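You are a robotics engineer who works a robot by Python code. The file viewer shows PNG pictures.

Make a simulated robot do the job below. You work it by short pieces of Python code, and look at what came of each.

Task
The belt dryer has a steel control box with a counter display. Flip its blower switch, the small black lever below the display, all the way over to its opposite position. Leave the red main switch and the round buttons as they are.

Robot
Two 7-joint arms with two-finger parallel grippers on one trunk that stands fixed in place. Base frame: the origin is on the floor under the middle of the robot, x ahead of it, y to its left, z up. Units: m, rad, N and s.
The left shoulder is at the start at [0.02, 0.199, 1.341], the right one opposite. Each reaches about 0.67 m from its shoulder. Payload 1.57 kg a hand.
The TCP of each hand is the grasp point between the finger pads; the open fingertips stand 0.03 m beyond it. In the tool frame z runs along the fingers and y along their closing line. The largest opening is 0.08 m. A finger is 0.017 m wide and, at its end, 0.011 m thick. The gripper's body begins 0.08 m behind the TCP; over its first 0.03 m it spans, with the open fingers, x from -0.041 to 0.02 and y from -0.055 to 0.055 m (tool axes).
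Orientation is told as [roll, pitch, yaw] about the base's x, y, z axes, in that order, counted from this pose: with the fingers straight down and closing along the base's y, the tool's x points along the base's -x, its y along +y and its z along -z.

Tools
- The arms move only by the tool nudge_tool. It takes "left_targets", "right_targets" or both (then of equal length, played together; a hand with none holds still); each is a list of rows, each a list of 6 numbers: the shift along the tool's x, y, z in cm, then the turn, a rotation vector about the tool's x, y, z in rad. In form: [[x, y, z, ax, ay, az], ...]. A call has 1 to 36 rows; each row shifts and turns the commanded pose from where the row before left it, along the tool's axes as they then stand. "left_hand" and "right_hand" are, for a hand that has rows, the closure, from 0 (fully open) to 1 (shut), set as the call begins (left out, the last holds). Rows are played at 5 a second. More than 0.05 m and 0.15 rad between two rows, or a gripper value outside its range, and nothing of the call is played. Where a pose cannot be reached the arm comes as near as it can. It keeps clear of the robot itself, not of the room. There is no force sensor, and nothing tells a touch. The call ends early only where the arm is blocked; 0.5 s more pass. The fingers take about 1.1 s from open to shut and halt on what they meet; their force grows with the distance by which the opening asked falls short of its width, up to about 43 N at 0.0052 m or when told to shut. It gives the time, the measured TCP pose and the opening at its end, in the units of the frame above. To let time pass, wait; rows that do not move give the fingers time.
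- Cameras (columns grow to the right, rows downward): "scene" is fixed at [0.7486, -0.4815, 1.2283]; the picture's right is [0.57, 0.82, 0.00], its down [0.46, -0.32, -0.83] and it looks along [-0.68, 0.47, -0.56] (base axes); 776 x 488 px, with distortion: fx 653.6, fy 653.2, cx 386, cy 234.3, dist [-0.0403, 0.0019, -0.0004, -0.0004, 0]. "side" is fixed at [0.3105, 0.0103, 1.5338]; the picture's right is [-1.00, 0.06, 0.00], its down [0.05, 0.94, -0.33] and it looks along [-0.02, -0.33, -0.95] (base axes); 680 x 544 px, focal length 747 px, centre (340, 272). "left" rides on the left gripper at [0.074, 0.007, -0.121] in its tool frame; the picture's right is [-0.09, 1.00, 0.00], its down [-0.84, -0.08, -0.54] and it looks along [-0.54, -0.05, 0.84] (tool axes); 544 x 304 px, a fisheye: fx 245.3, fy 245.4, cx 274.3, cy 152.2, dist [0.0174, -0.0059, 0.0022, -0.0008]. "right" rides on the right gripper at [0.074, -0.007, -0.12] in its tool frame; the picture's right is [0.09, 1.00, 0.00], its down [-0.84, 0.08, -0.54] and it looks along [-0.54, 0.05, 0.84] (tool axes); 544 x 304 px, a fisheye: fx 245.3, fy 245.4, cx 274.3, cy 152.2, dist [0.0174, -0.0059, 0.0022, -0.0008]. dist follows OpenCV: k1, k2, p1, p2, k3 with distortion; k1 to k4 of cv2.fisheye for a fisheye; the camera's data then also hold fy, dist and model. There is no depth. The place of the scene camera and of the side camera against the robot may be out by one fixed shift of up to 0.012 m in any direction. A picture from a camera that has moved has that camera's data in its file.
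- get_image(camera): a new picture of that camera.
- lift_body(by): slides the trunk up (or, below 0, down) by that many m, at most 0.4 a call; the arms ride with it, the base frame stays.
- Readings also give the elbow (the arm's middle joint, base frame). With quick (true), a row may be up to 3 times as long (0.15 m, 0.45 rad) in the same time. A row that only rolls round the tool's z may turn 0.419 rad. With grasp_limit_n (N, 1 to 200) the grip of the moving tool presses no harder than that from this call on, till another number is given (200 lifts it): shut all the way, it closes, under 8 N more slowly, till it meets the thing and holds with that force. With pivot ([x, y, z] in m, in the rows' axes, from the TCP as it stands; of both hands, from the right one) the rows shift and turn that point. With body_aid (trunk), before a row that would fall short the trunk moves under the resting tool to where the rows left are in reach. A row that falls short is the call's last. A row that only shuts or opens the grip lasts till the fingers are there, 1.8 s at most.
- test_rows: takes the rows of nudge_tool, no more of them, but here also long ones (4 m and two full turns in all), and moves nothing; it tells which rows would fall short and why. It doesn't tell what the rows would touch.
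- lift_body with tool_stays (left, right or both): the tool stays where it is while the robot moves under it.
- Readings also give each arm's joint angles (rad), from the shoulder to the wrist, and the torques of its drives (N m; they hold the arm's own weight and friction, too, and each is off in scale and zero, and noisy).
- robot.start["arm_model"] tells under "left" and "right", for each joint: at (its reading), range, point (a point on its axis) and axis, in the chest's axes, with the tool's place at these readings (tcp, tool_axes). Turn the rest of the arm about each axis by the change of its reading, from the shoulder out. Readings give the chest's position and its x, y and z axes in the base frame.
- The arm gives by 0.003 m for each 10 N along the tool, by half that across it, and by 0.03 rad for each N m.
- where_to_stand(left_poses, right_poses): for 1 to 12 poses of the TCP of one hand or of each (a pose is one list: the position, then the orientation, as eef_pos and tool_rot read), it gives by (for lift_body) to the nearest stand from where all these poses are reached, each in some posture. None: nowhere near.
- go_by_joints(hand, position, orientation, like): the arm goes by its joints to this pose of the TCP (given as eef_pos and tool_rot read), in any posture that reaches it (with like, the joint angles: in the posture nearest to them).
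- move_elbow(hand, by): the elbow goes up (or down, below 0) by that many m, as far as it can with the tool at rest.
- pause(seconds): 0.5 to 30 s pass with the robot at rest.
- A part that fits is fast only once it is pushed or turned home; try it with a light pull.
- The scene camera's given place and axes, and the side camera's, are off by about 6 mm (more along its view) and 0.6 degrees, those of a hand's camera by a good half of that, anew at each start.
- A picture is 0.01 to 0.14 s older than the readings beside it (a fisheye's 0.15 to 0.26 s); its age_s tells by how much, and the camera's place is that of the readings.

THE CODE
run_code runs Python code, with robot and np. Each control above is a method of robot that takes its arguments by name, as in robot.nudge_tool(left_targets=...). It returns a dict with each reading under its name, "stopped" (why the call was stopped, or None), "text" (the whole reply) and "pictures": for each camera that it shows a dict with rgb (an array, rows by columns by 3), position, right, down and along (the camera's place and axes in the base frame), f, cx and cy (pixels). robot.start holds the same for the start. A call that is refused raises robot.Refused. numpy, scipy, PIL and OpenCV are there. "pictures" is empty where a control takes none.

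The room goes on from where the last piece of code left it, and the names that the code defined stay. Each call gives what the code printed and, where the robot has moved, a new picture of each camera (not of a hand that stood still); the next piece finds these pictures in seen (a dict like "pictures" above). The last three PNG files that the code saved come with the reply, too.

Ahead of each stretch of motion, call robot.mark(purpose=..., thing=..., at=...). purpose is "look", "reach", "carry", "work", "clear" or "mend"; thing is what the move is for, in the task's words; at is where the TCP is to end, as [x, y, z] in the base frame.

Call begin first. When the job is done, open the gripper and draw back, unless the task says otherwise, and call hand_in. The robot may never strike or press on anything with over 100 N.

Request:
begin()

```text
The code runs in /workdir/runs/start0.
clock: 0.0
left_eef_pos: [0.2413, -0.0031, 0.9797]
left_tool_rot: [-0.001, 0.0, -0.001]
left_gripper_width: 0.0799
left_joint angles: [0.312, -0.075, -0.846, 1.749, 0.202, -2.005, 0.92]
left_joint torques: [5.46, -3.87, 1.06, 3.28, -0.05, 0.01, -0.03]
left_elbow: [0.1112, 0.1601, 1.1214]
right_eef_pos: [0.2352, -0.259, 0.9317]
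right_tool_rot: [0.002, -0.001, 0.003]
right_gripper_width: 0.0799
right_joint angles: [-0.072, 0.714, -0.316, 1.974, 0.641, -1.616, 0.492]
right_joint torques: [4.14, 3.28, 1.72, 2.49, -0.03, 0.05, 0.0]
right_elbow: [0.0293, -0.3487, 1.1538]
trunk travel left (down, up): [-0.716, 0.524]
chest position: [-0.0, 0.0004, 1.3407]
chest axes: [[1.0, 0.0, 0.0], [0.0, 1.0, 0.0], [0.0, 0.0, 1.0]]
at 0 s; pictures: scene, right, left, side
```

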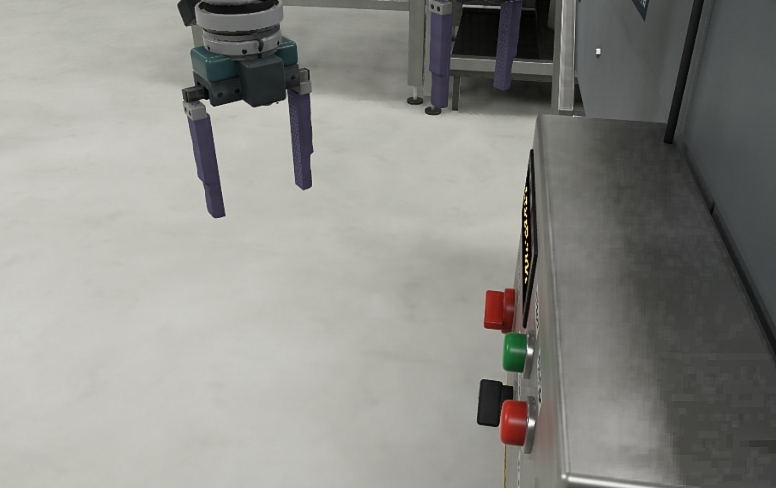

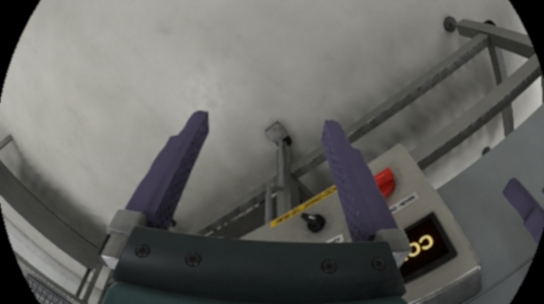

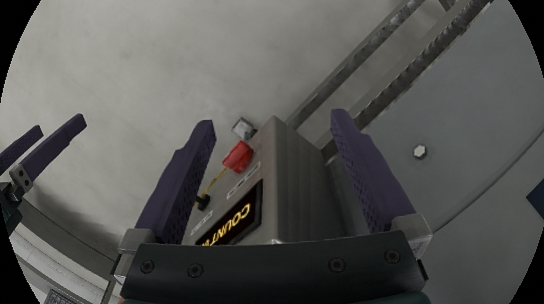

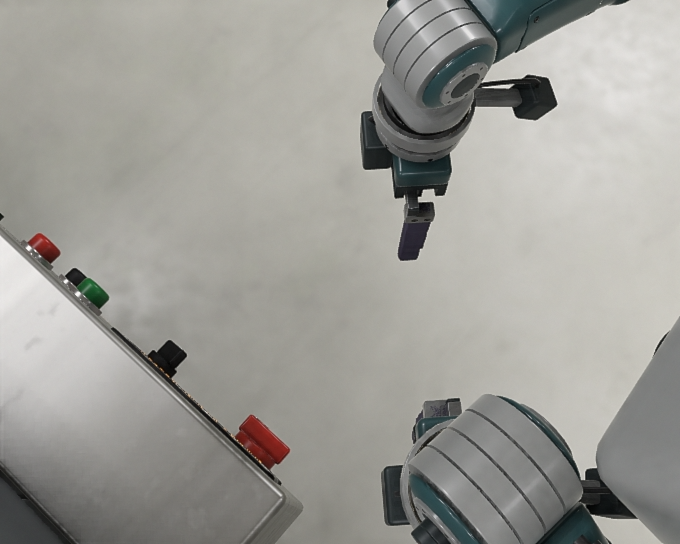

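```python
import numpy as np, cv2
from PIL import Image
S=robot.start
print(S.keys())
for k,p in S['pictures'].items():
    print(k,{kk:(vv if kk!='rgb' else vv.shape) for kk,vv in p.items()})
print(S['arm_model'])
def crop(p,box,s,name):
    im=Image.fromarray(p['rgb']).crop(box)
    im=im.resize((im.width*s,im.height*s),Image.BICUBIC); im.save(name)
P=S['pictures']
crop(P['right'],(240,120,500,304),4,'a.png')
crop(P['scene'],(440,240,600,488),4,'b.png')
crop(P['side'],(0,200,320,544),3,'c.png')
```

```text
dict_keys(['stopped', 'text', 'clock', 'left_eef_pos', 'left_tool_rot', 'left_gripper_width', 'left_joint angles', 'left_joint torques', 'left_elbow', 'right_eef_pos', 'right_tool_rot', 'right_gripper_width', 'right_joint angles', 'right_joint torques', 'right_elbow', 'trunk travel left (down, up)', 'chest position', 'chest axes', 'pictures', 'arm_model'])
scene {'position': array([ 0.7486, -0.4815,  1.2283]), 'right': array([0.5717, 0.8205, 0.    ]), 'down': array([ 0.4573, -0.3186, -0.8303]), 'along': array([-0.6812,  0.4746, -0.5574]), 'f': 653.6, 'cx': 386.0, 'cy': 234.3, 'fy': 653.2, 'dist': array([-0.0403,  0.0019, -0.0004, -0.0004,  0.    ]), 'model': 'radial', 'age_s': 0.115, 'rgb': (488, 776, 3)}
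right {'position': array([ 0.1587, -0.265 ,  1.0538]), 'right': array([-9.400e-02,  9.956e-01,  4.000e-04]), 'down': array([0.8365, 0.0787, 0.5424]), 'along': array([ 0.5399,  0.0513, -0.8402]), 'f': 245.3, 'cx': 274.3, 'cy': 152.2, 'fy': 245.4, 'dist': array([ 0.0174, -0.0059,  0.0022, -0.0008]), 'model': 'fisheye', 'age_s': 0.213, 'rgb': (304, 544, 3)}
left {'position': array([0.1696, 0.0022, 1.1006]), 'right': array([9.150e-02, 9.958e-01, 9.000e-04]), 'down': array([ 0.8366, -0.0774,  0.5423]), 'along': array([ 0.5401, -0.0489, -0.8402]), 'f': 245.3, 'cx': 274.3, 'cy': 152.2, 'fy': 245.4, 'dist': array([ 0.0174, -0.0059,  0.0022, -0.0008]), 'model': 'fisheye', 'age_s': 0.216, 'rgb': (304, 544, 3)}
side {'position': array([0.3105, 0.0103, 1.5338]), 'right': array([-0.9983,  0.0576,  0.    ]), 'down': array([ 0.0545,  0.9435, -0.3268]), 'along': array([-0.0188, -0.3262, -0.9451]), 'f': 747.3, 'cx': 340.0, 'cy': 272.0, 'age_s': 0.108, 'rgb': (544, 680, 3)}
{'left': {'at': [0.31224, -0.0747, -0.84561, 1.74917, 0.20298, -2.00556, 0.91944], 'range': [[-1.15192, 2.96706], [-0.40143, 2.56563], [-2.56563, 2.56563], [0.03491, 2.51327], [-2.86234, 2.86234], [-2.00713, 2.00713], [-3.00197, 3.00197]], 'point': [[0.02, 0.1378, 0.0], [0.02, 0.1989, 0.0], [0.042, 0.1936, -0.0681], [0.1094, 0.1615, -0.2203], [0.159, 0.1052, -0.2138], [0.2415, -0.0031, -0.1506], [0.2415, -0.0031, -0.2056]], 'axis': [[0.0, -1.0, 0.0], [0.9516, 0.0, 0.3072], [-0.3063, 0.0746, 0.949], [-0.7274, -0.6614, -0.1828], [-0.5499, 0.7212, -0.4212], [-0.7952, -0.6063, 0.0001], [0.0001, 0.0, 1.0]], 'slides': [False, False, False, False, False, False, False], 'tcp': [0.2415, -0.0031, -0.3606], 'tool_axes': [[-1.0, -0.0001, 0.0001], [-0.0001, 1.0, 0.0], [-0.0001, 0.0, -1.0]]}, 'right': {'at': [-0.07191, 0.71332, -0.31625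, 1.97309, 0.64123, -1.61687, 0.49166], 'range': [[-1.15192, 2.96706], [-0.40143, 2.56563], [-2.56563, 2.56563], [0.03491, 2.51327], [-2.86234, 2.86234], [-2.00713, 2.00713], [-3.00197, 3.00197]], 'point': [[0.02, -0.1378, 0.0], [0.02, -0.1989, 0.0], [0.0161, -0.2459, -0.0541], [0.0315, -0.3493, -0.1875], [0.1019, -0.3293, -0.2052], [0.2341, -0.2583, -0.1984], [0.2341, -0.2584, -0.2534]], 'axis': [[0.0, -1.0, 0.0], [-0.9974, 0.0, 0.0718], [-0.0543, -0.6544, -0.7542], [0.3548, -0.7187, 0.598], [0.8801, 0.4726, 0.0458], [0.4731, -0.881, 0.0006], [0.0, -0.0006, -1.0]], 'slides': [False, False, False, False, False, False, False], 'tcp': [0.2341, -0.2585, -0.4084], 'tool_axes': [[-1.0, -0.0011, 0.0], [-0.0011, 1.0, -0.0006], [0.0, -0.0006, -1.0]]}}
at 0 s; pictures: a.png, b.png, c.png
```

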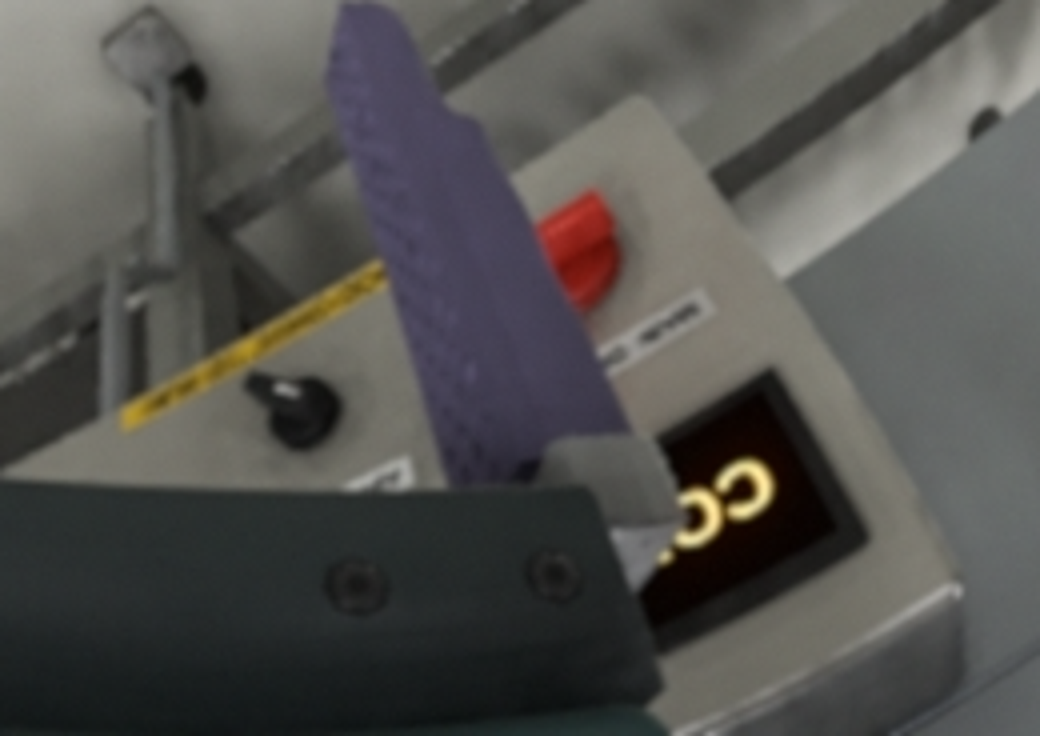

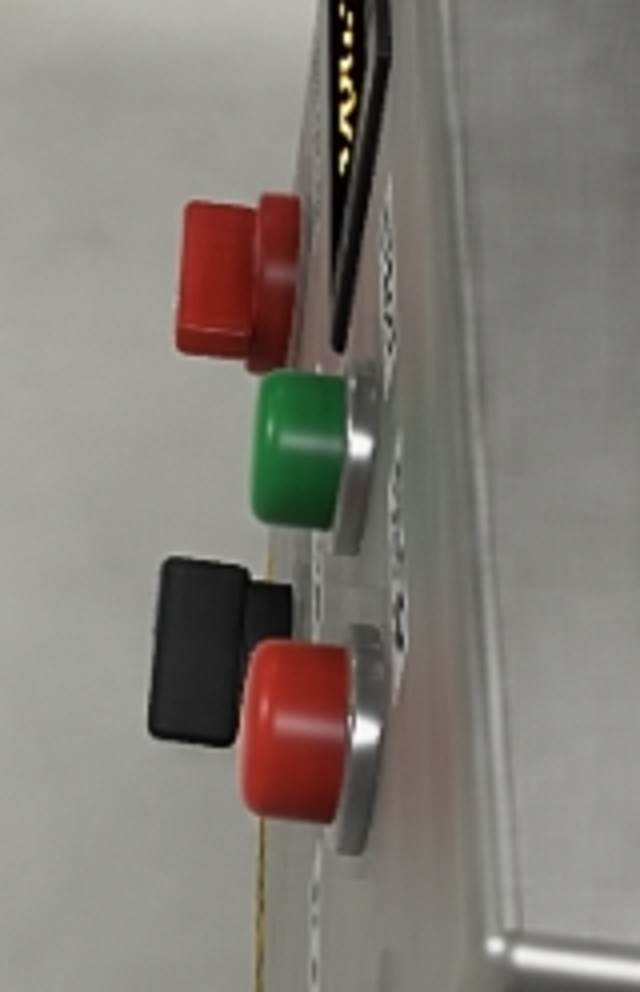

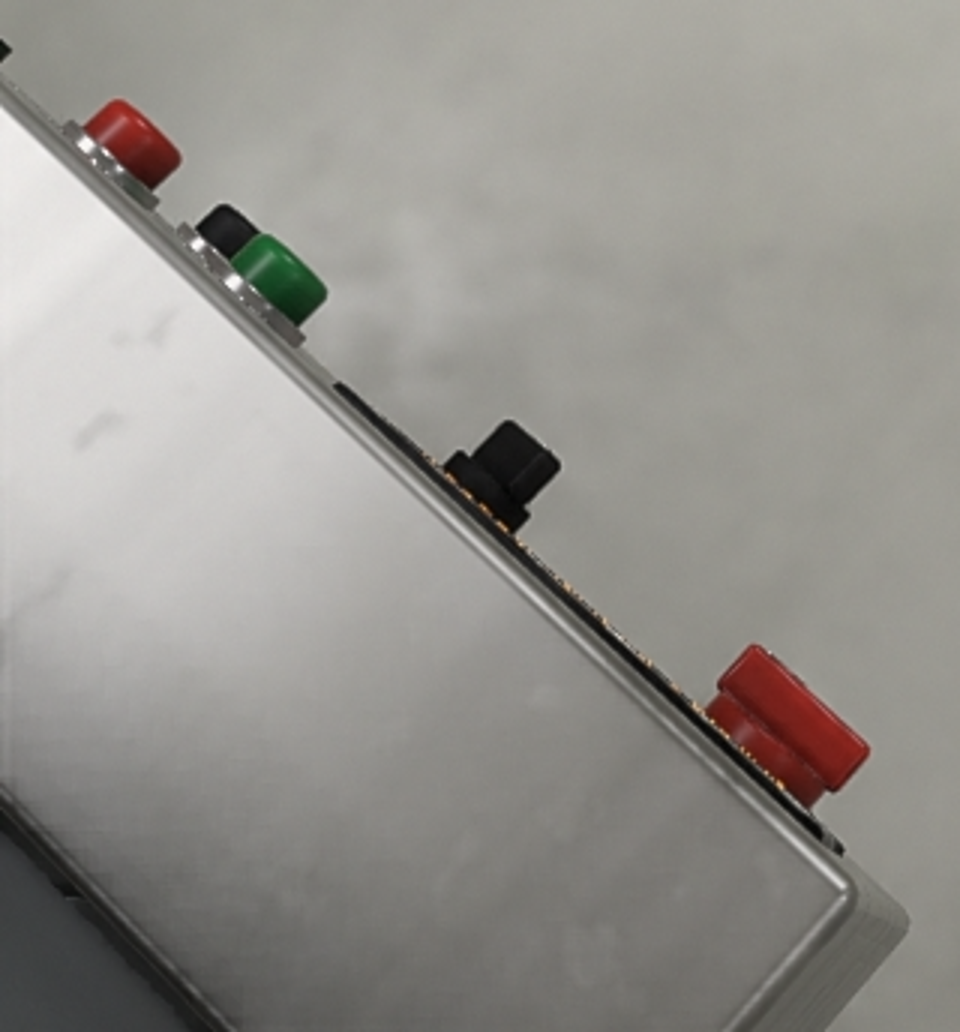

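```python
from scipy.spatial.transform import Rotation as Rot
def Kof(p): return np.array([[p['f'],0,p['cx']],[0,p.get('fy',p['f']),p['cy']],[0,0,1.]])
def Rof(p): return np.array([p['right'],p['down'],p['along']]).T
def ray(p,uv):
    uv=np.array(uv,float).reshape(1,1,2)
    if p.get('model')=='fisheye': n=cv2.fisheye.undistortPoints(uv,Kof(p),np.array(p['dist']))
    elif 'dist' in p: n=cv2.undistortPoints(uv,Kof(p),np.array(p['dist']))
    else: n=(uv-[p['cx'],p['cy']])/p['f']
    d=Rof(p)@np.array([n[0,0,0],n[0,0,1],1.]); return np.array(p['position']),d/np.linalg.norm(d)
def proj(p,X):
    X=np.atleast_2d(np.array(X,float)); c=(X-p['position'])@Rof(p)
    if p.get('model')=='fisheye':
        r=np.hypot(c[:,0],c[:,1]); th=np.arctan2(r,c[:,2]); k=p['dist']
        td=th*(1+k[0]*th**2+k[1]*th**4+k[2]*th**6+k[3]*th**8)
        return np.c_[p['cx']+p['f']*td*c[:,0]/np.maximum(r,1e-9),p['cy']+p['fy']*td*c[:,1]/np.maximum(r,1e-9)]
    return cv2.projectPoints(c.reshape(-1,1,3),np.zeros(3),np.zeros(3),Kof(p),np.array(p.get('dist',np.zeros(5)),float))[0].reshape(-1,2)
def tri(*rays):
    A=np.zeros((3,3));b=np.zeros(3)
    for o,d in rays:
        M=np.eye(3)-np.outer(d,d);A+=M;b+=M@o
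    X=np.linalg.solve(A,b)
    return X,[float(np.linalg.norm(np.cross(X-o,d))) for o,d in rays]
np.set_printoptions(precision=4,suppress=True)
print('black',tri(ray(P['side'],(175,352)),ray(P['right'],(311,217)),ray(P['scene'],(481,402))))
print('black',tri(ray(P['side'],(175,352)),ray(P['right'],(311,217))))
print('black',tri(ray(P['side'],(175,352)),ray(P['scene'],(481,402))))
print('black',tri(ray(P['side'],(175,352)),ray(P['left'],(201,201))))
print('red',tri(ray(P['side'],(270,435)),ray(P['scene'],(485,309)),ray(P['left'],(236,157))))
print('green',tri(ray(P['side'],(99,287)),ray(P['scene'],(503,352))))
print('redbtn',tri(ray(P['side'],(50,241)),ray(P['scene'],(501,422))))
print('corner',tri(ray(P['side'],(284,497)),ray(P['scene'],(539,116)),ray(P['right'],(479,268))))
crop(P['left'],(160,100,320,260),6,'a.png')
crop(P['right'],(270,190,350,250),12,'b.png')
crop(P['side'],(130,320,210,400),10,'c.png')
```

```text
black (array([ 0.4674, -0.1751,  0.7716]), [0.0043767438011780065, 0.002833197096938829, 0.004265337978750289])
black (array([ 0.4711, -0.1734,  0.7683]), [0.0023929237362598833, 0.002392923736259858])
black (array([ 0.4686, -0.1769,  0.7735]), [0.003895230200349837, 0.00389523020034983])
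black (array([ 0.4719, -0.1686,  0.7784]), [0.004670789956689995, 0.0046707899566899545])
red (array([ 0.3757, -0.084 ,  0.776 ]), [0.000788895429946548, 0.007598189109801812, 0.00763366267778719])
green (array([ 0.5141, -0.2112,  0.8914]), [0.002310284500056751, 0.0023102845000568164])
redbtn (array([ 0.5613, -0.2579,  0.8924]), [0.0019198907239989117, 0.001919890723998784])
corner (array([ 0.3477, -0.0165,  0.9667]), [0.0026521101728879367, 0.002790456525713192, 0.0016725076053521783])
at 0 s; pictures: a.png, b.png, c.png
```

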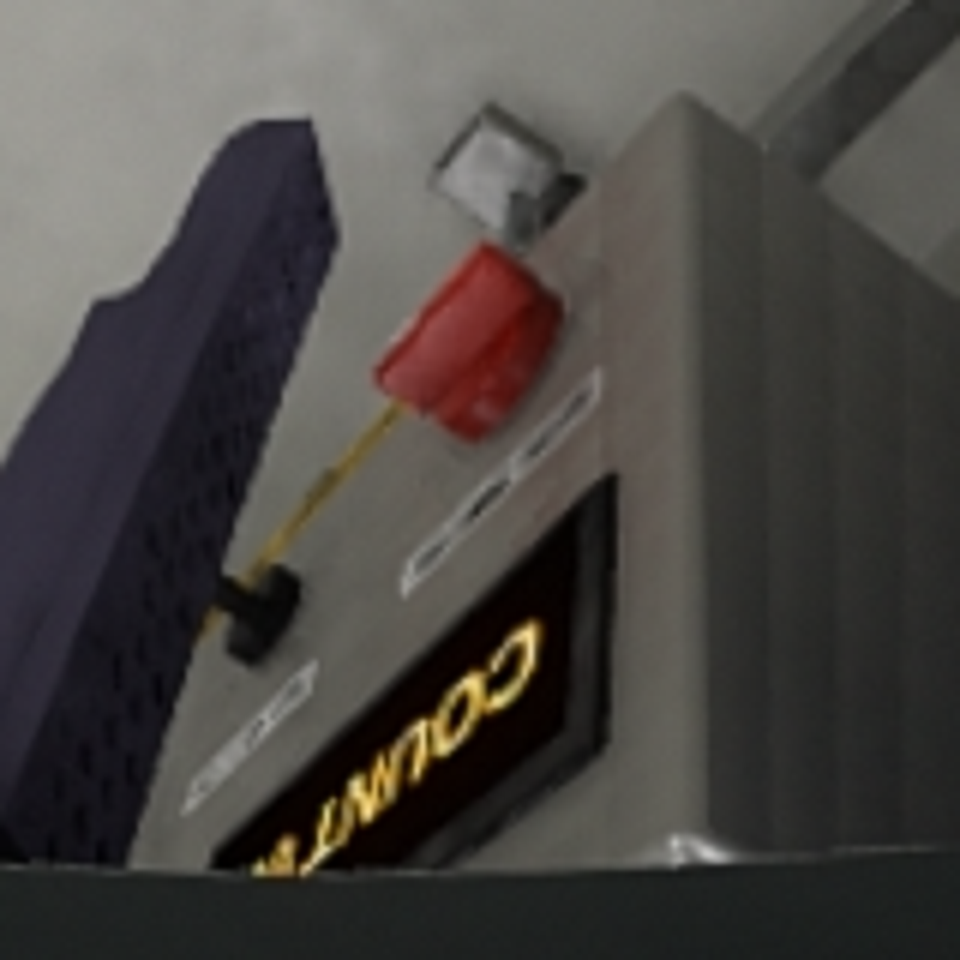

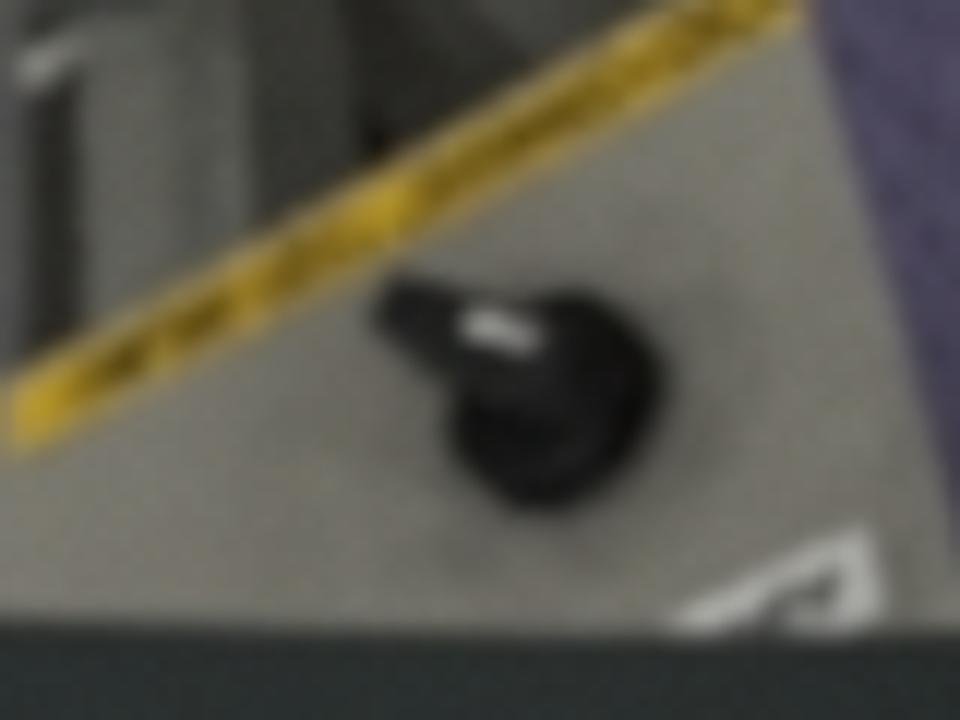

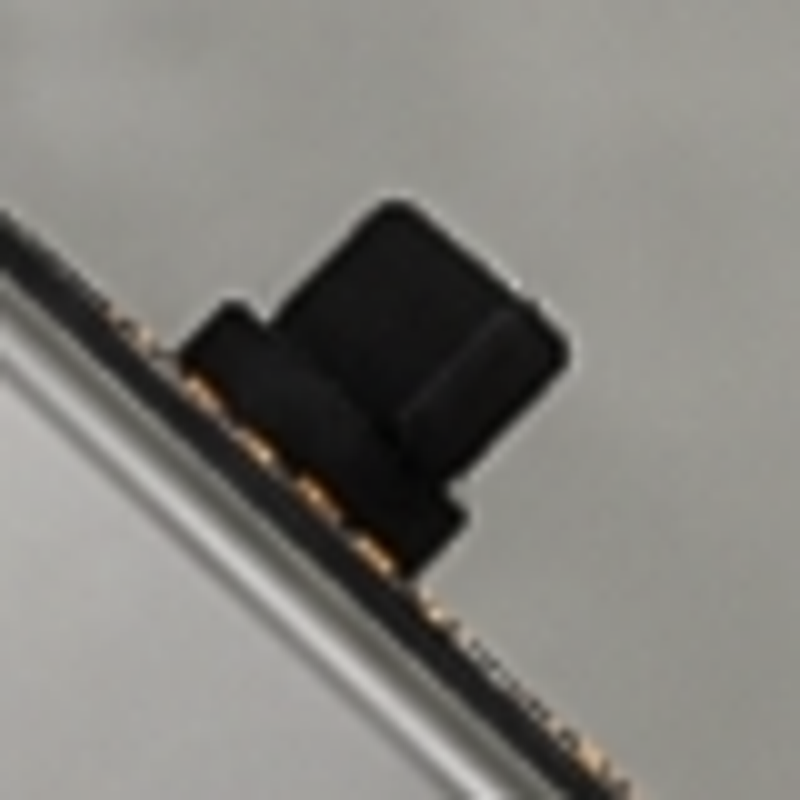

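```python
def hitz(r,z): o,d=r; return o+d*(z-o[2])/d[2]
for uv in [(284,497),(200,418),(100,326),(10,243)]:
    print(hitz(ray(P['side'],uv),0.9667))
for uv in [(539,116),(550,300),(565,478)]:
    print(hitz(ray(P['scene'],uv),0.9667))
crop(P['side'],(0,190,130,330),7,'a.png')
crop(P['scene'],(460,100,680,488),3,'b.png')
yaw=np.radians(45)
n_in=np.array([np.cos(yaw),np.sin(yaw),0]); u=np.array([np.sin(yaw),-np.cos(yaw),0]); up=np.array([0,0,1.])
O=np.array([0.4674,-0.1751,0.7716])+0.027*n_in
def rect(p,O,u,v,rng,res,name):
    a=np.arange(rng[0],rng[1],res); b=np.arange(rng[3],rng[2],-res)
    A,B=np.meshgrid(a,b); X=O+A.reshape(-1,1)*u+B.reshape(-1,1)*v
    uv=proj(p,X).astype(np.float32).reshape(A.shape+(2,))
    im=cv2.remap(p['rgb'],uv[...,0],uv[...,1],cv2.INTER_CUBIC)
    if name: Image.fromarray(im).save(name)
    return im
rect(P['right'],O,u,up,(-0.25,0.2,-0.12,0.25),0.0005,'c.png');
```

```text
[ 0.3499 -0.0149  0.9667]
[ 0.411  -0.0755  0.9667]
[ 0.4895 -0.1516  0.9667]
[ 0.5659 -0.2258  0.9667]
[ 0.3432 -0.0148  0.9667]
[ 0.5482 -0.2167  0.9667]
[ 0.6431 -0.3067  0.9667]
at 0 s; pictures: a.png, b.png, c.png
```

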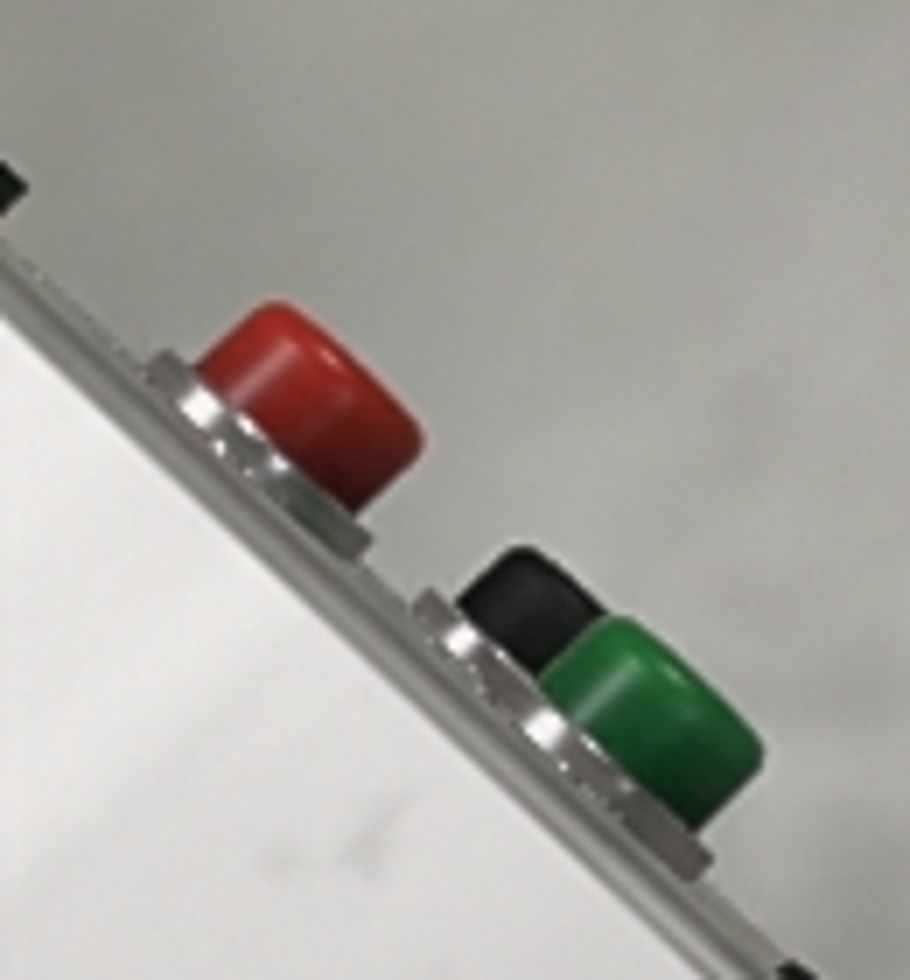

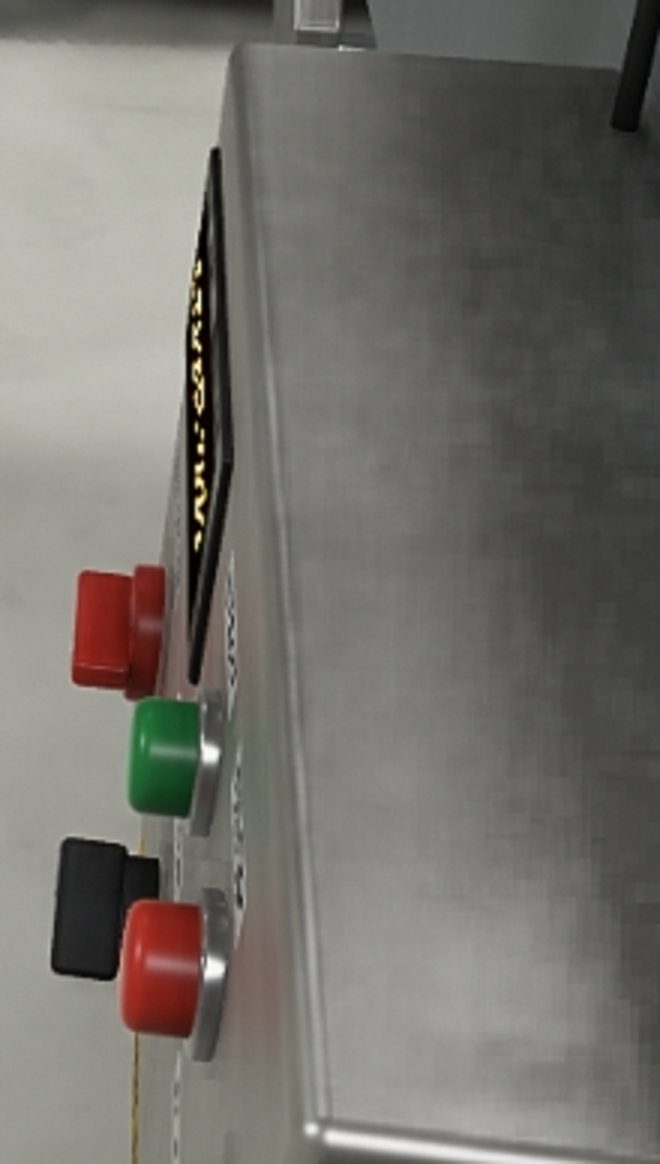

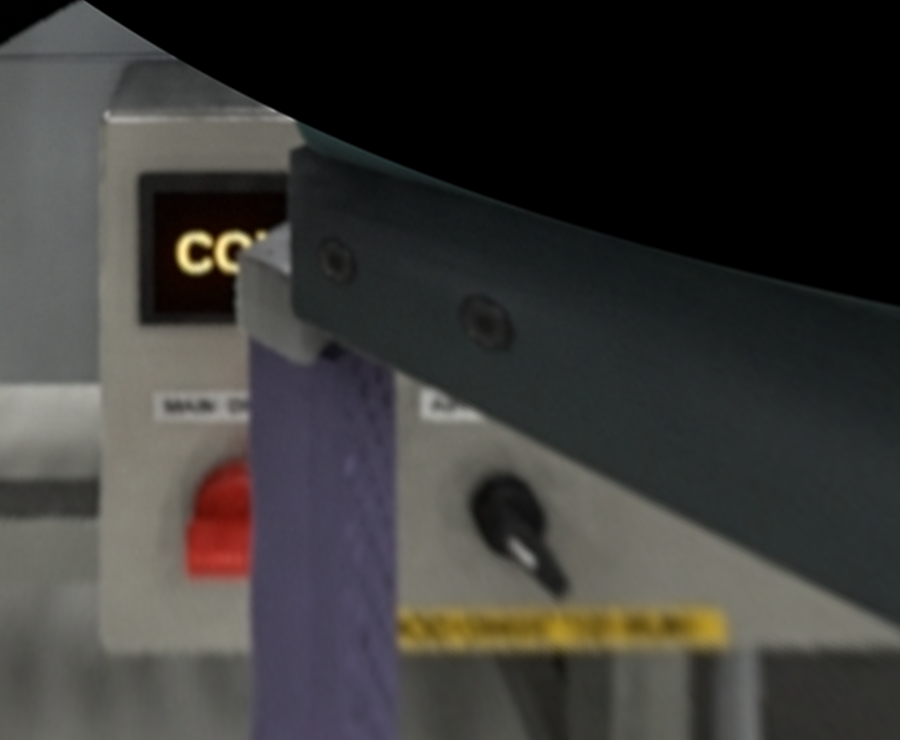

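```python
from scipy.optimize import least_squares
R0=np.diag([-1.,1,-1])
def R_of(rpy): return Rot.from_euler('xyz',rpy).as_matrix()@R0
def rpy_of(R): return Rot.from_matrix(R@R0.T).as_euler('xyz')
yaw=np.radians(45.6)
n_in=np.array([np.cos(yaw),np.sin(yaw),0]); u=np.array([np.sin(yaw),-np.cos(yaw),0])
F=np.array([0.469,-0.175,0.771])   # bar's front face centre (first guess)
def Rtool(th,s=-1):
    b=np.sin(th)*u+np.cos(th)*up; x=s*b; return np.array([x,np.cross(n_in,x),n_in]).T
AM=S['arm_model']['right']
def fk(q,full=False):
    R=np.eye(3);t=np.zeros(3);pts=[]
    for i in range(7):
        p=np.array(AM['point'][i]);a=np.array(AM['axis'][i]);a=a/np.linalg.norm(a)
        pts.append(R@p+t)
        Ri=Rot.from_rotvec(a*(q[i]-AM['at'][i])).as_matrix()
        t=t+R@(p-Ri@p);R=R@Ri
    T=R@np.array(AM['tcp'])+t; RT=R@np.array(AM['tool_axes']).T
    return (T,RT,np.array(pts)) if full else (T,RT)
rng=np.array(AM['range'])
def ik(p,R,cz,q0,w=0.003):
    def f(q):
        T,RT=fk(q); return np.r_[T+[0,0,cz]-p,0.3*Rot.from_matrix(RT@R.T).as_rotvec(),w*(q-q0)]
    r=least_squares(f,np.clip(q0,rng[:,0]+.051,rng[:,1]-.051),bounds=(rng[:,0]+.05,rng[:,1]-.05)); return r.x,np.linalg.norm(r.fun[:6])
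q0=np.array(S['right_joint angles'])
for s in (-1,1):
    poses=[list(F-d*n_in)+list(rpy_of(Rtool(np.radians(a),s))) for d,a in [(0.12,-42),(0.013,-42),(0.013,0),(0.013,50),(0.10,50)]]
    print(s,robot.where_to_stand(right_poses=poses))
    for dz in (-0.2,-0.25,-0.3,-0.35,-0.4):
        q=q0
        for d,a in [(0.12,-42),(0.013,-42),(0.013,50),(0.10,50)]:
            q,e=ik(F-d*n_in,Rtool(np.radians(a),s),1.3407+dz,q); print('  ',dz,d,a,q.round(2),round(e,4),(fk(q,1)[2][3]+[0,0,1.3407+dz]).round(3))
```

```text
solution.py:74: UserWarning: Gimbal lock detected. Setting third angle to zero since it is not possible to uniquely determine all angles.
-1 {'stopped': None, 'text': 'by: -0.4', 'by': -0.4, 'pictures': {}}
   -0.2 0.12 -42 [ 0.44  0.55 -0.86  0.25 -0.02  1.41 -0.04] 0.0129 [ 0.127 -0.308  0.955]
   -0.2 0.013 -42 [ 0.6   0.36 -0.9   0.23 -0.05  1.18 -0.04] 0.0229 [ 0.164 -0.264  0.96 ]
   -0.2 0.013 50 [ 0.61  0.37 -1.    0.23  0.05  1.18  1.55] 0.0229 [ 0.164 -0.264  0.96 ]
   -0.2 0.1 50 [ 0.49  0.52 -0.98  0.23  0.08  1.38  1.55] 0.0132 [ 0.137 -0.298  0.955]
   -0.25 0.12 -42 [ 0.24  0.8  -0.7   0.85 -0.04  1.12  0.04] 0.0005 [ 0.083 -0.359  0.922]
   -0.25 0.013 -42 [ 0.53  0.53 -0.8   0.62 -0.14  1.01  0.07] 0.0001 [ 0.144 -0.303  0.913]
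   -0.25 0.013 50 [ 0.58  0.56 -1.03  0.62  0.1   1.01  1.6 ] 0.0001 [ 0.149 -0.308  0.919]
   -0.25 0.1 50 [ 0.38  0.81 -0.98  0.84  0.18  1.09  1.56] 0.0001 [ 0.101 -0.358  0.929]
   -0.3 0.12 -42 [ 0.1   0.98 -0.57  1.23 -0.01  0.93  0.12] 0.0003 [ 0.057 -0.389  0.898]
   -0.3 0.013 -42 [ 0.43  0.73 -0.74  1.09 -0.15  0.75  0.2 ] 0.0 [ 0.117 -0.344  0.875]
   -0.3 0.013 50 [ 0.57  0.81 -1.07  1.09  0.22  0.75  1.59] 0.0001 [ 0.129 -0.356  0.894]
   -0.3 0.1 50 [ 0.37  1.05 -1.02  1.22  0.32  0.91  1.53] 0.0 [ 0.084 -0.395  0.916]
   -0.35 0.12 -42 [-0.01  1.13 -0.45  1.48  0.04  0.79  0.18] 0.0002 [ 0.043 -0.41   0.877]
   -0.35 0.013 -42 [ 0.42  0.87 -0.72  1.36 -0.16  0.58  0.32] 0.0 [ 0.106 -0.37   0.845]
   -0.35 0.013 50 [ 0.61  0.96 -1.07  1.36  0.27  0.59  1.63] 0.0001 [ 0.12  -0.382  0.87 ]
   -0.35 0.1 50 [ 0.41  1.22 -1.03  1.48  0.42  0.79  1.53] 0.0 [ 0.073 -0.416  0.902]
   -0.4 0.12 -42 [-0.13  1.27 -0.29  1.67  0.12  0.7   0.24] 0.0002 [ 0.035 -0.425  0.86 ]
   -0.4 0.013 -42 [ 0.47  0.99 -0.72  1.56 -0.18  0.46  0.46] 0.0001 [ 0.103 -0.39   0.82 ]
   -0.4 0.013 50 [ 0.69  1.08 -1.08  1.56  0.29  0.47  1.72] 0.0001 [ 0.114 -0.399  0.847]
   -0.4 0.1 50 [ 0.5   1.37 -1.06  1.66  0.49  0.7   1.56] 0.0 [ 0.065 -0.429  0.886]
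1 {'stopped': None, 'text': 'by: -0.4', 'by': -0.4, 'pictures': {}}
   -0.2 0.12 -42 [ 0.43  0.39  0.64  0.24  1.61 -1.54  0.08] 0.0129 [ 0.129 -0.305  0.954]
   -0.2 0.013 -42 [ 0.58  0.21  0.61  0.23  1.55 -1.3   0.08] 0.023 [ 0.164 -0.264  0.96 ]
   -0.2 0.013 50 [ 0.58  0.21  0.62  0.22  1.53 -1.3   1.68] 0.023 [ 0.164 -0.265  0.96 ]
   -0.2 0.1 50 [ 0.47  0.36  0.67  0.23  1.56 -1.5   1.68] 0.0133 [ 0.137 -0.298  0.955]
   -0.25 0.12 -42 [ 0.22  0.29  0.62  0.85  1.7  -1.51  0.46] 0.0002 [ 0.091 -0.281  0.876]
   -0.25 0.013 -42 [ 0.47  0.16  0.52  0.62  1.6  -1.31  0.36] 0.0001 [ 0.147 -0.251  0.893]
   -0.25 0.013 50 [ 0.47  0.17  0.51  0.61  1.61 -1.31  1.96] 0.0002 [ 0.147 -0.251  0.893]
   -0.25 0.1 50 [ 0.26  0.26  0.59  0.84  1.68 -1.47  2.07] 0.0001 [ 0.099 -0.275  0.876]
   -0.3 0.12 -42 [ 0.12  0.26  0.61  1.23  1.73 -1.45  0.74] 0.0001 [ 0.068 -0.275  0.818]
   -0.3 0.013 -42 [ 0.33  0.12  0.45  1.09  1.58 -1.26  0.7 ] 0.0 [ 0.119 -0.24   0.825]
   -0.3 0.013 50 [ 0.33  0.13  0.45  1.09  1.58 -1.26  2.31] 0.0001 [ 0.119 -0.24   0.825]
   -0.3 0.1 50 [ 0.15  0.23  0.58  1.22  1.69 -1.42  2.35] 0.0 [ 0.077 -0.268  0.817]
   -0.35 0.12 -42 [ 0.08  0.28  0.6   1.48  1.73 -1.41  0.97] 0.0 [ 0.059 -0.279  0.767]
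   -0.35 0.013 -42 [ 0.29  0.14  0.4   1.36  1.54 -1.22  0.96] 0.0 [ 0.11  -0.243  0.772]
   -0.35 0.013 50 [ 0.3   0.12  0.42  1.36  1.52 -1.24  2.56] 0.0001 [ 0.112 -0.239  0.772]
   -0.35 0.1 50 [ 0.13  0.23  0.59  1.48  1.66 -1.4   2.59] 0.0 [ 0.071 -0.268  0.766]
   -0.4 0.12 -42 [ 0.08  0.32  0.61  1.67  1.73 -1.38  1.19] 0.0 [ 0.059 -0.289  0.721]
   -0.4 0.013 -42 [ 0.3   0.18  0.37  1.56  1.5  -1.2   1.19] 0.0 [ 0.112 -0.251  0.725]
   -0.4 0.013 50 [ 0.32  0.13  0.42  1.56  1.44 -1.26  2.79] 0.0001 [ 0.117 -0.241  0.724]
   -0.4 0.1 50 [ 0.16  0.24  0.62  1.66  1.62 -1.42  2.81] 0.0 [ 0.077 -0.27   0.718]
at 0 s; pictures: scene, side
```

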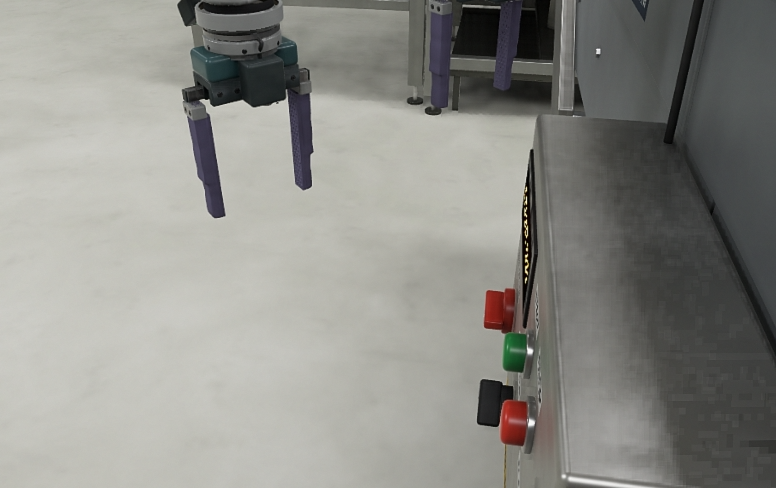

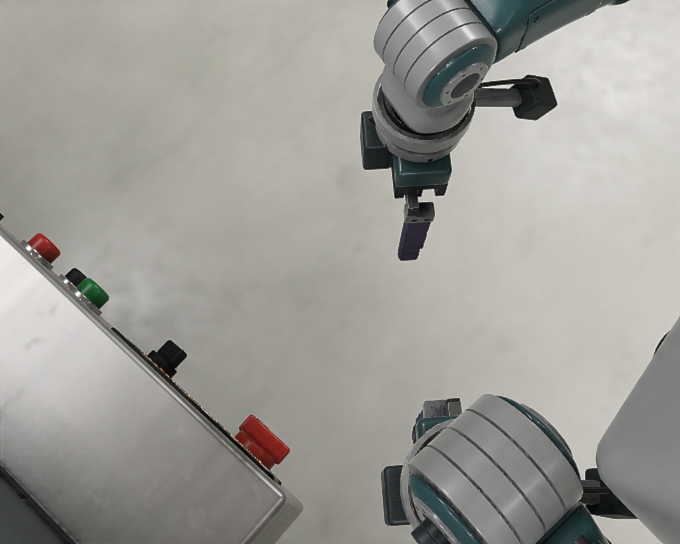

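```python
import warnings; warnings.filterwarnings('ignore')
def pose(r): return np.array(r['right_eef_pos']),R_of(r['right_tool_rot'])
def rows_from(poses):
    rows=[]
    for (p0,Ra),(p1,Rb) in zip(poses[:-1],poses[1:]):
        rows.append([float(v) for v in np.r_[100*Ra.T@(p1-p0),Rot.from_matrix(Ra.T@Rb).as_rotvec()]])
    return rows
def path(a,b,N,ease=True):
    rv=Rot.from_matrix(a[1].T@b[1]).as_rotvec(); out=[]
    w=np.ones(N)
    if ease and N>=5: w[0]=w[-1]=0.4; w[1]=w[-2]=0.8
    for s in np.r_[0,np.cumsum(w)/w.sum()]:
        out.append((a[0]+s*(b[0]-a[0]),a[1]@Rot.from_rotvec(s*rv).as_matrix()))
    return out
pre=(F-0.12*n_in,Rtool(np.radians(-42)))
robot.mark(purpose="reach",thing="blower switch",at=[float(v) for v in pre[0]])
r=robot.lift_body(by=-0.33); print(r['text'])
rows=rows_from(path(pose(r),pre,15)); print(np.array(rows))
print(robot.test_rows(right_targets=rows)['text'])
```

```text
clock: 5.1
left_eef_pos: [0.2412, -0.0039, 0.7153]
left_tool_rot: [-0.001, 0.0, -0.001]
left_gripper_width: 0.0799
left_joint angles: [0.311, -0.073, -0.848, 1.745, 0.202, -1.998, 0.92]
left_joint torques: [5.02, -3.32, 0.95, 3.17, -0.08, 0.06, -0.03]
left_elbow: [0.1092, 0.1641, 0.858]
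right_eef_pos: [0.2358, -0.2585, 0.6677]
right_tool_rot: [0.0, -0.001, 0.003]
right_gripper_width: 0.0799
right_joint angles: [-0.073, 0.714, -0.319, 1.969, 0.639, -1.611, 0.492]
right_joint torques: [4.22, 2.78, 1.67, 2.27, -0.07, 0.08, -0.04]
right_elbow: [0.0297, -0.3489, 0.8919]
trunk travel left (down, up): [-0.451, 0.789]
chest position: [0.0005, 0.0002, 1.0768]
chest axes: [[1.0, 0.0, 0.0], [0.0, 1.0, 0.0], [0.0, 0.0, 1.0]]
stopped: the arm was blocked (the scanner: something stands in the trunk's way); the commanded pose is now the measured one
[[-0.4458 -0.008  -0.3079 -0.0015 -0.0508 -0.0351]
 [-0.9206 -0.0469 -0.5699 -0.0031 -0.1015 -0.0702]
 [-1.21   -0.1396 -0.5927 -0.0038 -0.1269 -0.0878]
 [-1.2585 -0.2462 -0.4365 -0.0038 -0.1269 -0.0878]
 [-1.2773 -0.3563 -0.2765 -0.0038 -0.1269 -0.0878]
 [-1.2661 -0.4673 -0.1164 -0.0038 -0.1269 -0.0878]
 [-1.2251 -0.5767  0.04   -0.0038 -0.1269 -0.0878]
 [-1.1552 -0.6818  0.1888 -0.0038 -0.1269 -0.0878]
 [-1.0581 -0.7801  0.3267 -0.0038 -0.1269 -0.0878]
 [-0.9362 -0.8693  0.4503 -0.0038 -0.1269 -0.0878]
 [-0.7924 -0.9472  0.5567 -0.0038 -0.1269 -0.0878]
 [-0.63   -1.012   0.6434 -0.0038 -0.1269 -0.0878]
 [-0.4528 -1.0622  0.7082 -0.0038 -0.1269 -0.0878]
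 [-0.2122 -0.8773  0.5997 -0.0031 -0.1015 -0.0702]
 [-0.0443 -0.4449  0.3062 -0.0015 -0.0508 -0.0351]]
every row is in reach
at 5 s; pictures: scene, right, left, side
```

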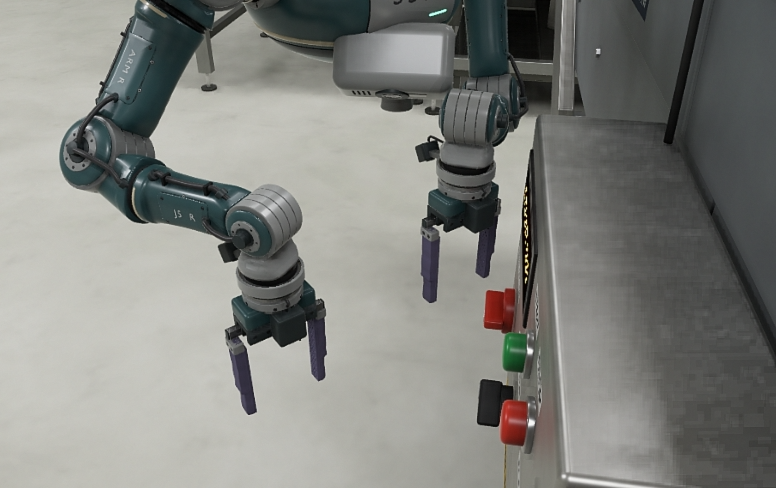

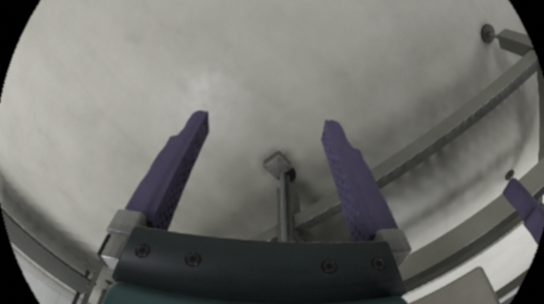

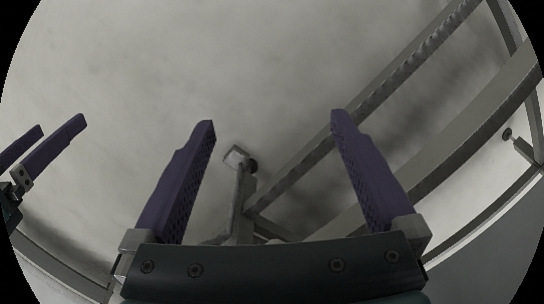

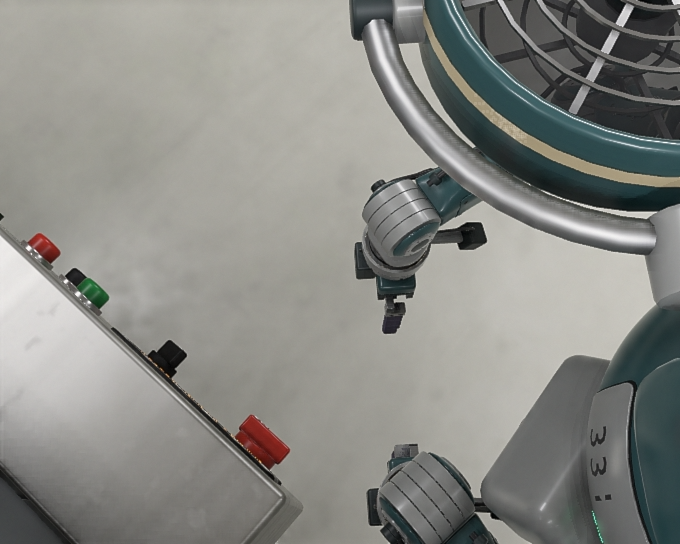

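```python
g=(F-0.010*n_in,Rtool(np.radians(-42))); g2=(g[0],Rtool(np.radians(52)))
allp=path(pose(r),pre,15)+path(pre,g,5)[1:]+path(g,g2,8)[1:]+path(g2,(F-0.1*n_in,g2[1]),4)[1:]
t=robot.test_rows(right_targets=rows_from(allp)); print(t['text'])
q=np.array(r['right_joint angles'])
for p_,R_ in allp:
    q,e=ik(p_,R_,1.0768,q); pts=fk(q,1)[2]+[0,0,1.0768]
    print(q.round(2),round(e,4),pts[3].round(3),pts[5].round(3))
```

```text
every row is in reach
[-0.06  0.71 -0.32  1.96  0.64 -1.61  0.49] 0.0 [ 0.033 -0.349  0.889] [ 0.236 -0.258  0.878]
[-0.09  0.73 -0.31  2.    0.63 -1.57  0.47] 0.0 [ 0.028 -0.353  0.892] [ 0.229 -0.259  0.881]
[-0.15  0.77 -0.29  2.06  0.6  -1.47  0.43] 0.0 [ 0.018 -0.36   0.898] [ 0.217 -0.261  0.884]
[-0.23  0.81 -0.25  2.11  0.56 -1.32  0.37] 0.0 [ 0.006 -0.368  0.906] [ 0.203 -0.266  0.886]
[-0.31  0.85 -0.22  2.14  0.52 -1.15  0.3 ] 0.0 [-0.006 -0.375  0.915] [ 0.19  -0.273  0.885]
[-0.39  0.89 -0.18  2.15  0.5  -0.97  0.24] 0.0 [-0.016 -0.381  0.924] [ 0.179 -0.282  0.881]
[-0.46  0.92 -0.15  2.13  0.48 -0.77  0.16] 0.0 [-0.023 -0.387  0.933] [ 0.17  -0.293  0.874]
[-0.5   0.95 -0.14  2.08  0.47 -0.56  0.09] 0.0 [-0.026 -0.392  0.941] [ 0.165 -0.306  0.865]
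[-0.51  1.   -0.17  2.01  0.47 -0.34  0.03] 0.0 [-0.023 -0.398  0.948] [ 0.163 -0.319  0.854]
[-0.47  1.05 -0.24  1.92  0.46 -0.11 -0.01] 0.0 [-0.014 -0.403  0.955] [ 0.165 -0.334  0.841]
[-0.38  1.09 -0.35  1.8   0.41  0.12 -0.01] 0.0 [-0.001 -0.407  0.957] [ 0.17  -0.349  0.828]
[-0.26  1.09 -0.47  1.66  0.33  0.33  0.01] 0.0 [ 0.012 -0.405  0.953] [ 0.18  -0.364  0.814]
[-0.12  1.05 -0.57  1.49  0.22  0.54  0.04] 0.0 [ 0.026 -0.4    0.944] [ 0.194 -0.38   0.8  ]
[ 0.02  0.98 -0.63  1.29  0.12  0.76  0.05] 0.0 [ 0.044 -0.389  0.932] [ 0.212 -0.394  0.786]
[ 0.14  0.91 -0.68  1.09  0.04  0.95  0.05] 0.0001 [ 0.063 -0.378  0.922] [ 0.229 -0.405  0.776]
[ 0.21  0.86 -0.7   0.97 -0.    1.06  0.05] 0.0 [ 0.075 -0.37   0.917] [ 0.238 -0.411  0.771]
[ 0.24  0.84 -0.71  0.97 -0.01  1.03  0.06] 0.0 [ 0.081 -0.366  0.914] [ 0.247 -0.401  0.771]
[ 0.31  0.79 -0.74  0.95 -0.04  0.98  0.07] 0.0 [ 0.093 -0.356  0.91 ] [ 0.265 -0.383  0.771]
[ 0.39  0.71 -0.77  0.9  -0.08  0.94  0.08] 0.0 [ 0.111 -0.34   0.905] [ 0.288 -0.36   0.771]
[ 0.46  0.63 -0.8   0.83 -0.1   0.92  0.09] 0.0 [ 0.127 -0.325  0.902] [ 0.306 -0.341  0.771]
[ 0.5   0.59 -0.81  0.78 -0.11  0.91  0.1 ] 0.0 [ 0.136 -0.317  0.902] [ 0.315 -0.332  0.771]
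[ 0.51  0.6  -0.83  0.78 -0.1   0.91  0.19] 0.0 [ 0.136 -0.317  0.903] [ 0.315 -0.332  0.771]
[ 0.52  0.6  -0.87  0.78 -0.06  0.91  0.38] 0.0 [ 0.137 -0.318  0.904] [ 0.315 -0.332  0.771]
[ 0.53  0.61 -0.91  0.78 -0.01  0.91  0.62] 0.0 [ 0.139 -0.32   0.906] [ 0.315 -0.332  0.771]
[ 0.54  0.62 -0.96  0.78  0.04  0.91  0.85] 0.0 [ 0.14  -0.321  0.908] [ 0.315 -0.332  0.771]
[ 0.56  0.63 -1.    0.78  0.09  0.91  1.09] 0.0 [ 0.141 -0.322  0.909] [ 0.315 -0.332  0.771]
[ 0.57  0.64 -1.05  0.78  0.14  0.91  1.33] 0.0 [ 0.143 -0.323  0.911] [ 0.315 -0.332  0.771]
[ 0.59  0.64 -1.08  0.78  0.17  0.92  1.52] 0.0 [ 0.144 -0.324  0.913] [ 0.315 -0.332  0.771]
[ 0.59  0.65 -1.1   0.78  0.19  0.92  1.61] 0.0 [ 0.144 -0.324  0.913] [ 0.315 -0.332  0.771]
[ 0.54  0.72 -1.08  0.86  0.21  0.93  1.6 ] 0.0 [ 0.131 -0.339  0.916] [ 0.299 -0.348  0.771]
[ 0.49  0.79 -1.07  0.91  0.23  0.95  1.58] 0.0 [ 0.118 -0.352  0.919] [ 0.284 -0.364  0.771]
[ 0.44  0.84 -1.05  0.95  0.25  0.99  1.57] 0.0 [ 0.107 -0.363  0.923] [ 0.268 -0.38   0.771]
[ 0.39  0.9  -1.04  0.97  0.27  1.03  1.56] 0.0 [ 0.096 -0.372  0.928] [ 0.252 -0.396  0.771]
at 5 s; pictures: scene, side
```

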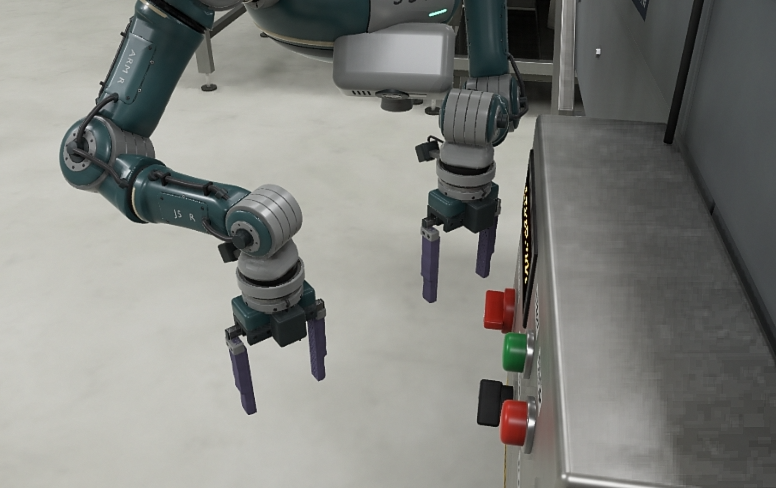

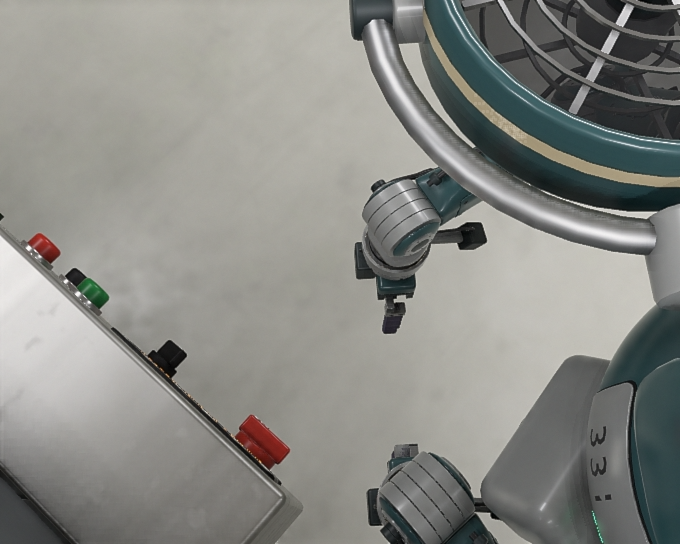

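```python
pre=(F-0.11*n_in,Rtool(np.radians(-42)))
robot.mark(purpose="reach",thing="blower switch",at=[float(v) for v in pre[0]])
rows=rows_from(path(pose(r),pre,15))
print(max(np.linalg.norm(x[3:]) for x in rows) if False else np.linalg.norm(np.array(rows)[:,3:],axis=1).max())
rows=rows_from(path(pose(r),pre,16))
r=robot.nudge_tool(right_targets=rows,right_hand=0.5); print(r['text'])
print(pose(r)[0]-pre[0],Rot.from_matrix(pre[1].T@pose(r)[1]).as_rotvec())
```

```text
0.15431743379593488
clock: 8.8
left_eef_pos: [0.2411, -0.0039, 0.7151]
left_tool_rot: [-0.001, 0.0, -0.001]
left_gripper_width: 0.0799
left_joint angles: [0.311, -0.073, -0.848, 1.745, 0.202, -1.998, 0.92]
left_joint torques: [5.39, -3.77, 1.04, 3.36, -0.06, 0.0, -0.02]
left_elbow: [0.1092, 0.1641, 0.858]
right_eef_pos: [0.3901, -0.2543, 0.7713]
right_tool_rot: [-1.567, -0.837, 2.361]
right_gripper_width: 0.0401
right_joint angles: [0.255, 0.866, -0.777, 0.977, 0.058, 1.035, 0.019]
right_joint torques: [5.93, 4.81, 1.97, 1.04, 0.46, 0.55, 0.02]
right_elbow: [0.0809, -0.3689, 0.9195]
right joints allow a turn about the tool's z of: [3.316, -3.316]
trunk travel left (down, up): [-0.451, 0.789]
chest position: [0.0005, 0.0002, 1.0768]
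chest axes: [[1.0, 0.0, 0.0], [0.0, 1.0, -0.0001], [0.0, 0.0001, 1.0]]
[-0.0019 -0.0007  0.0003] [ 0.0004  0.0038 -0.0008]
at 9 s; pictures: scene, right, side
```

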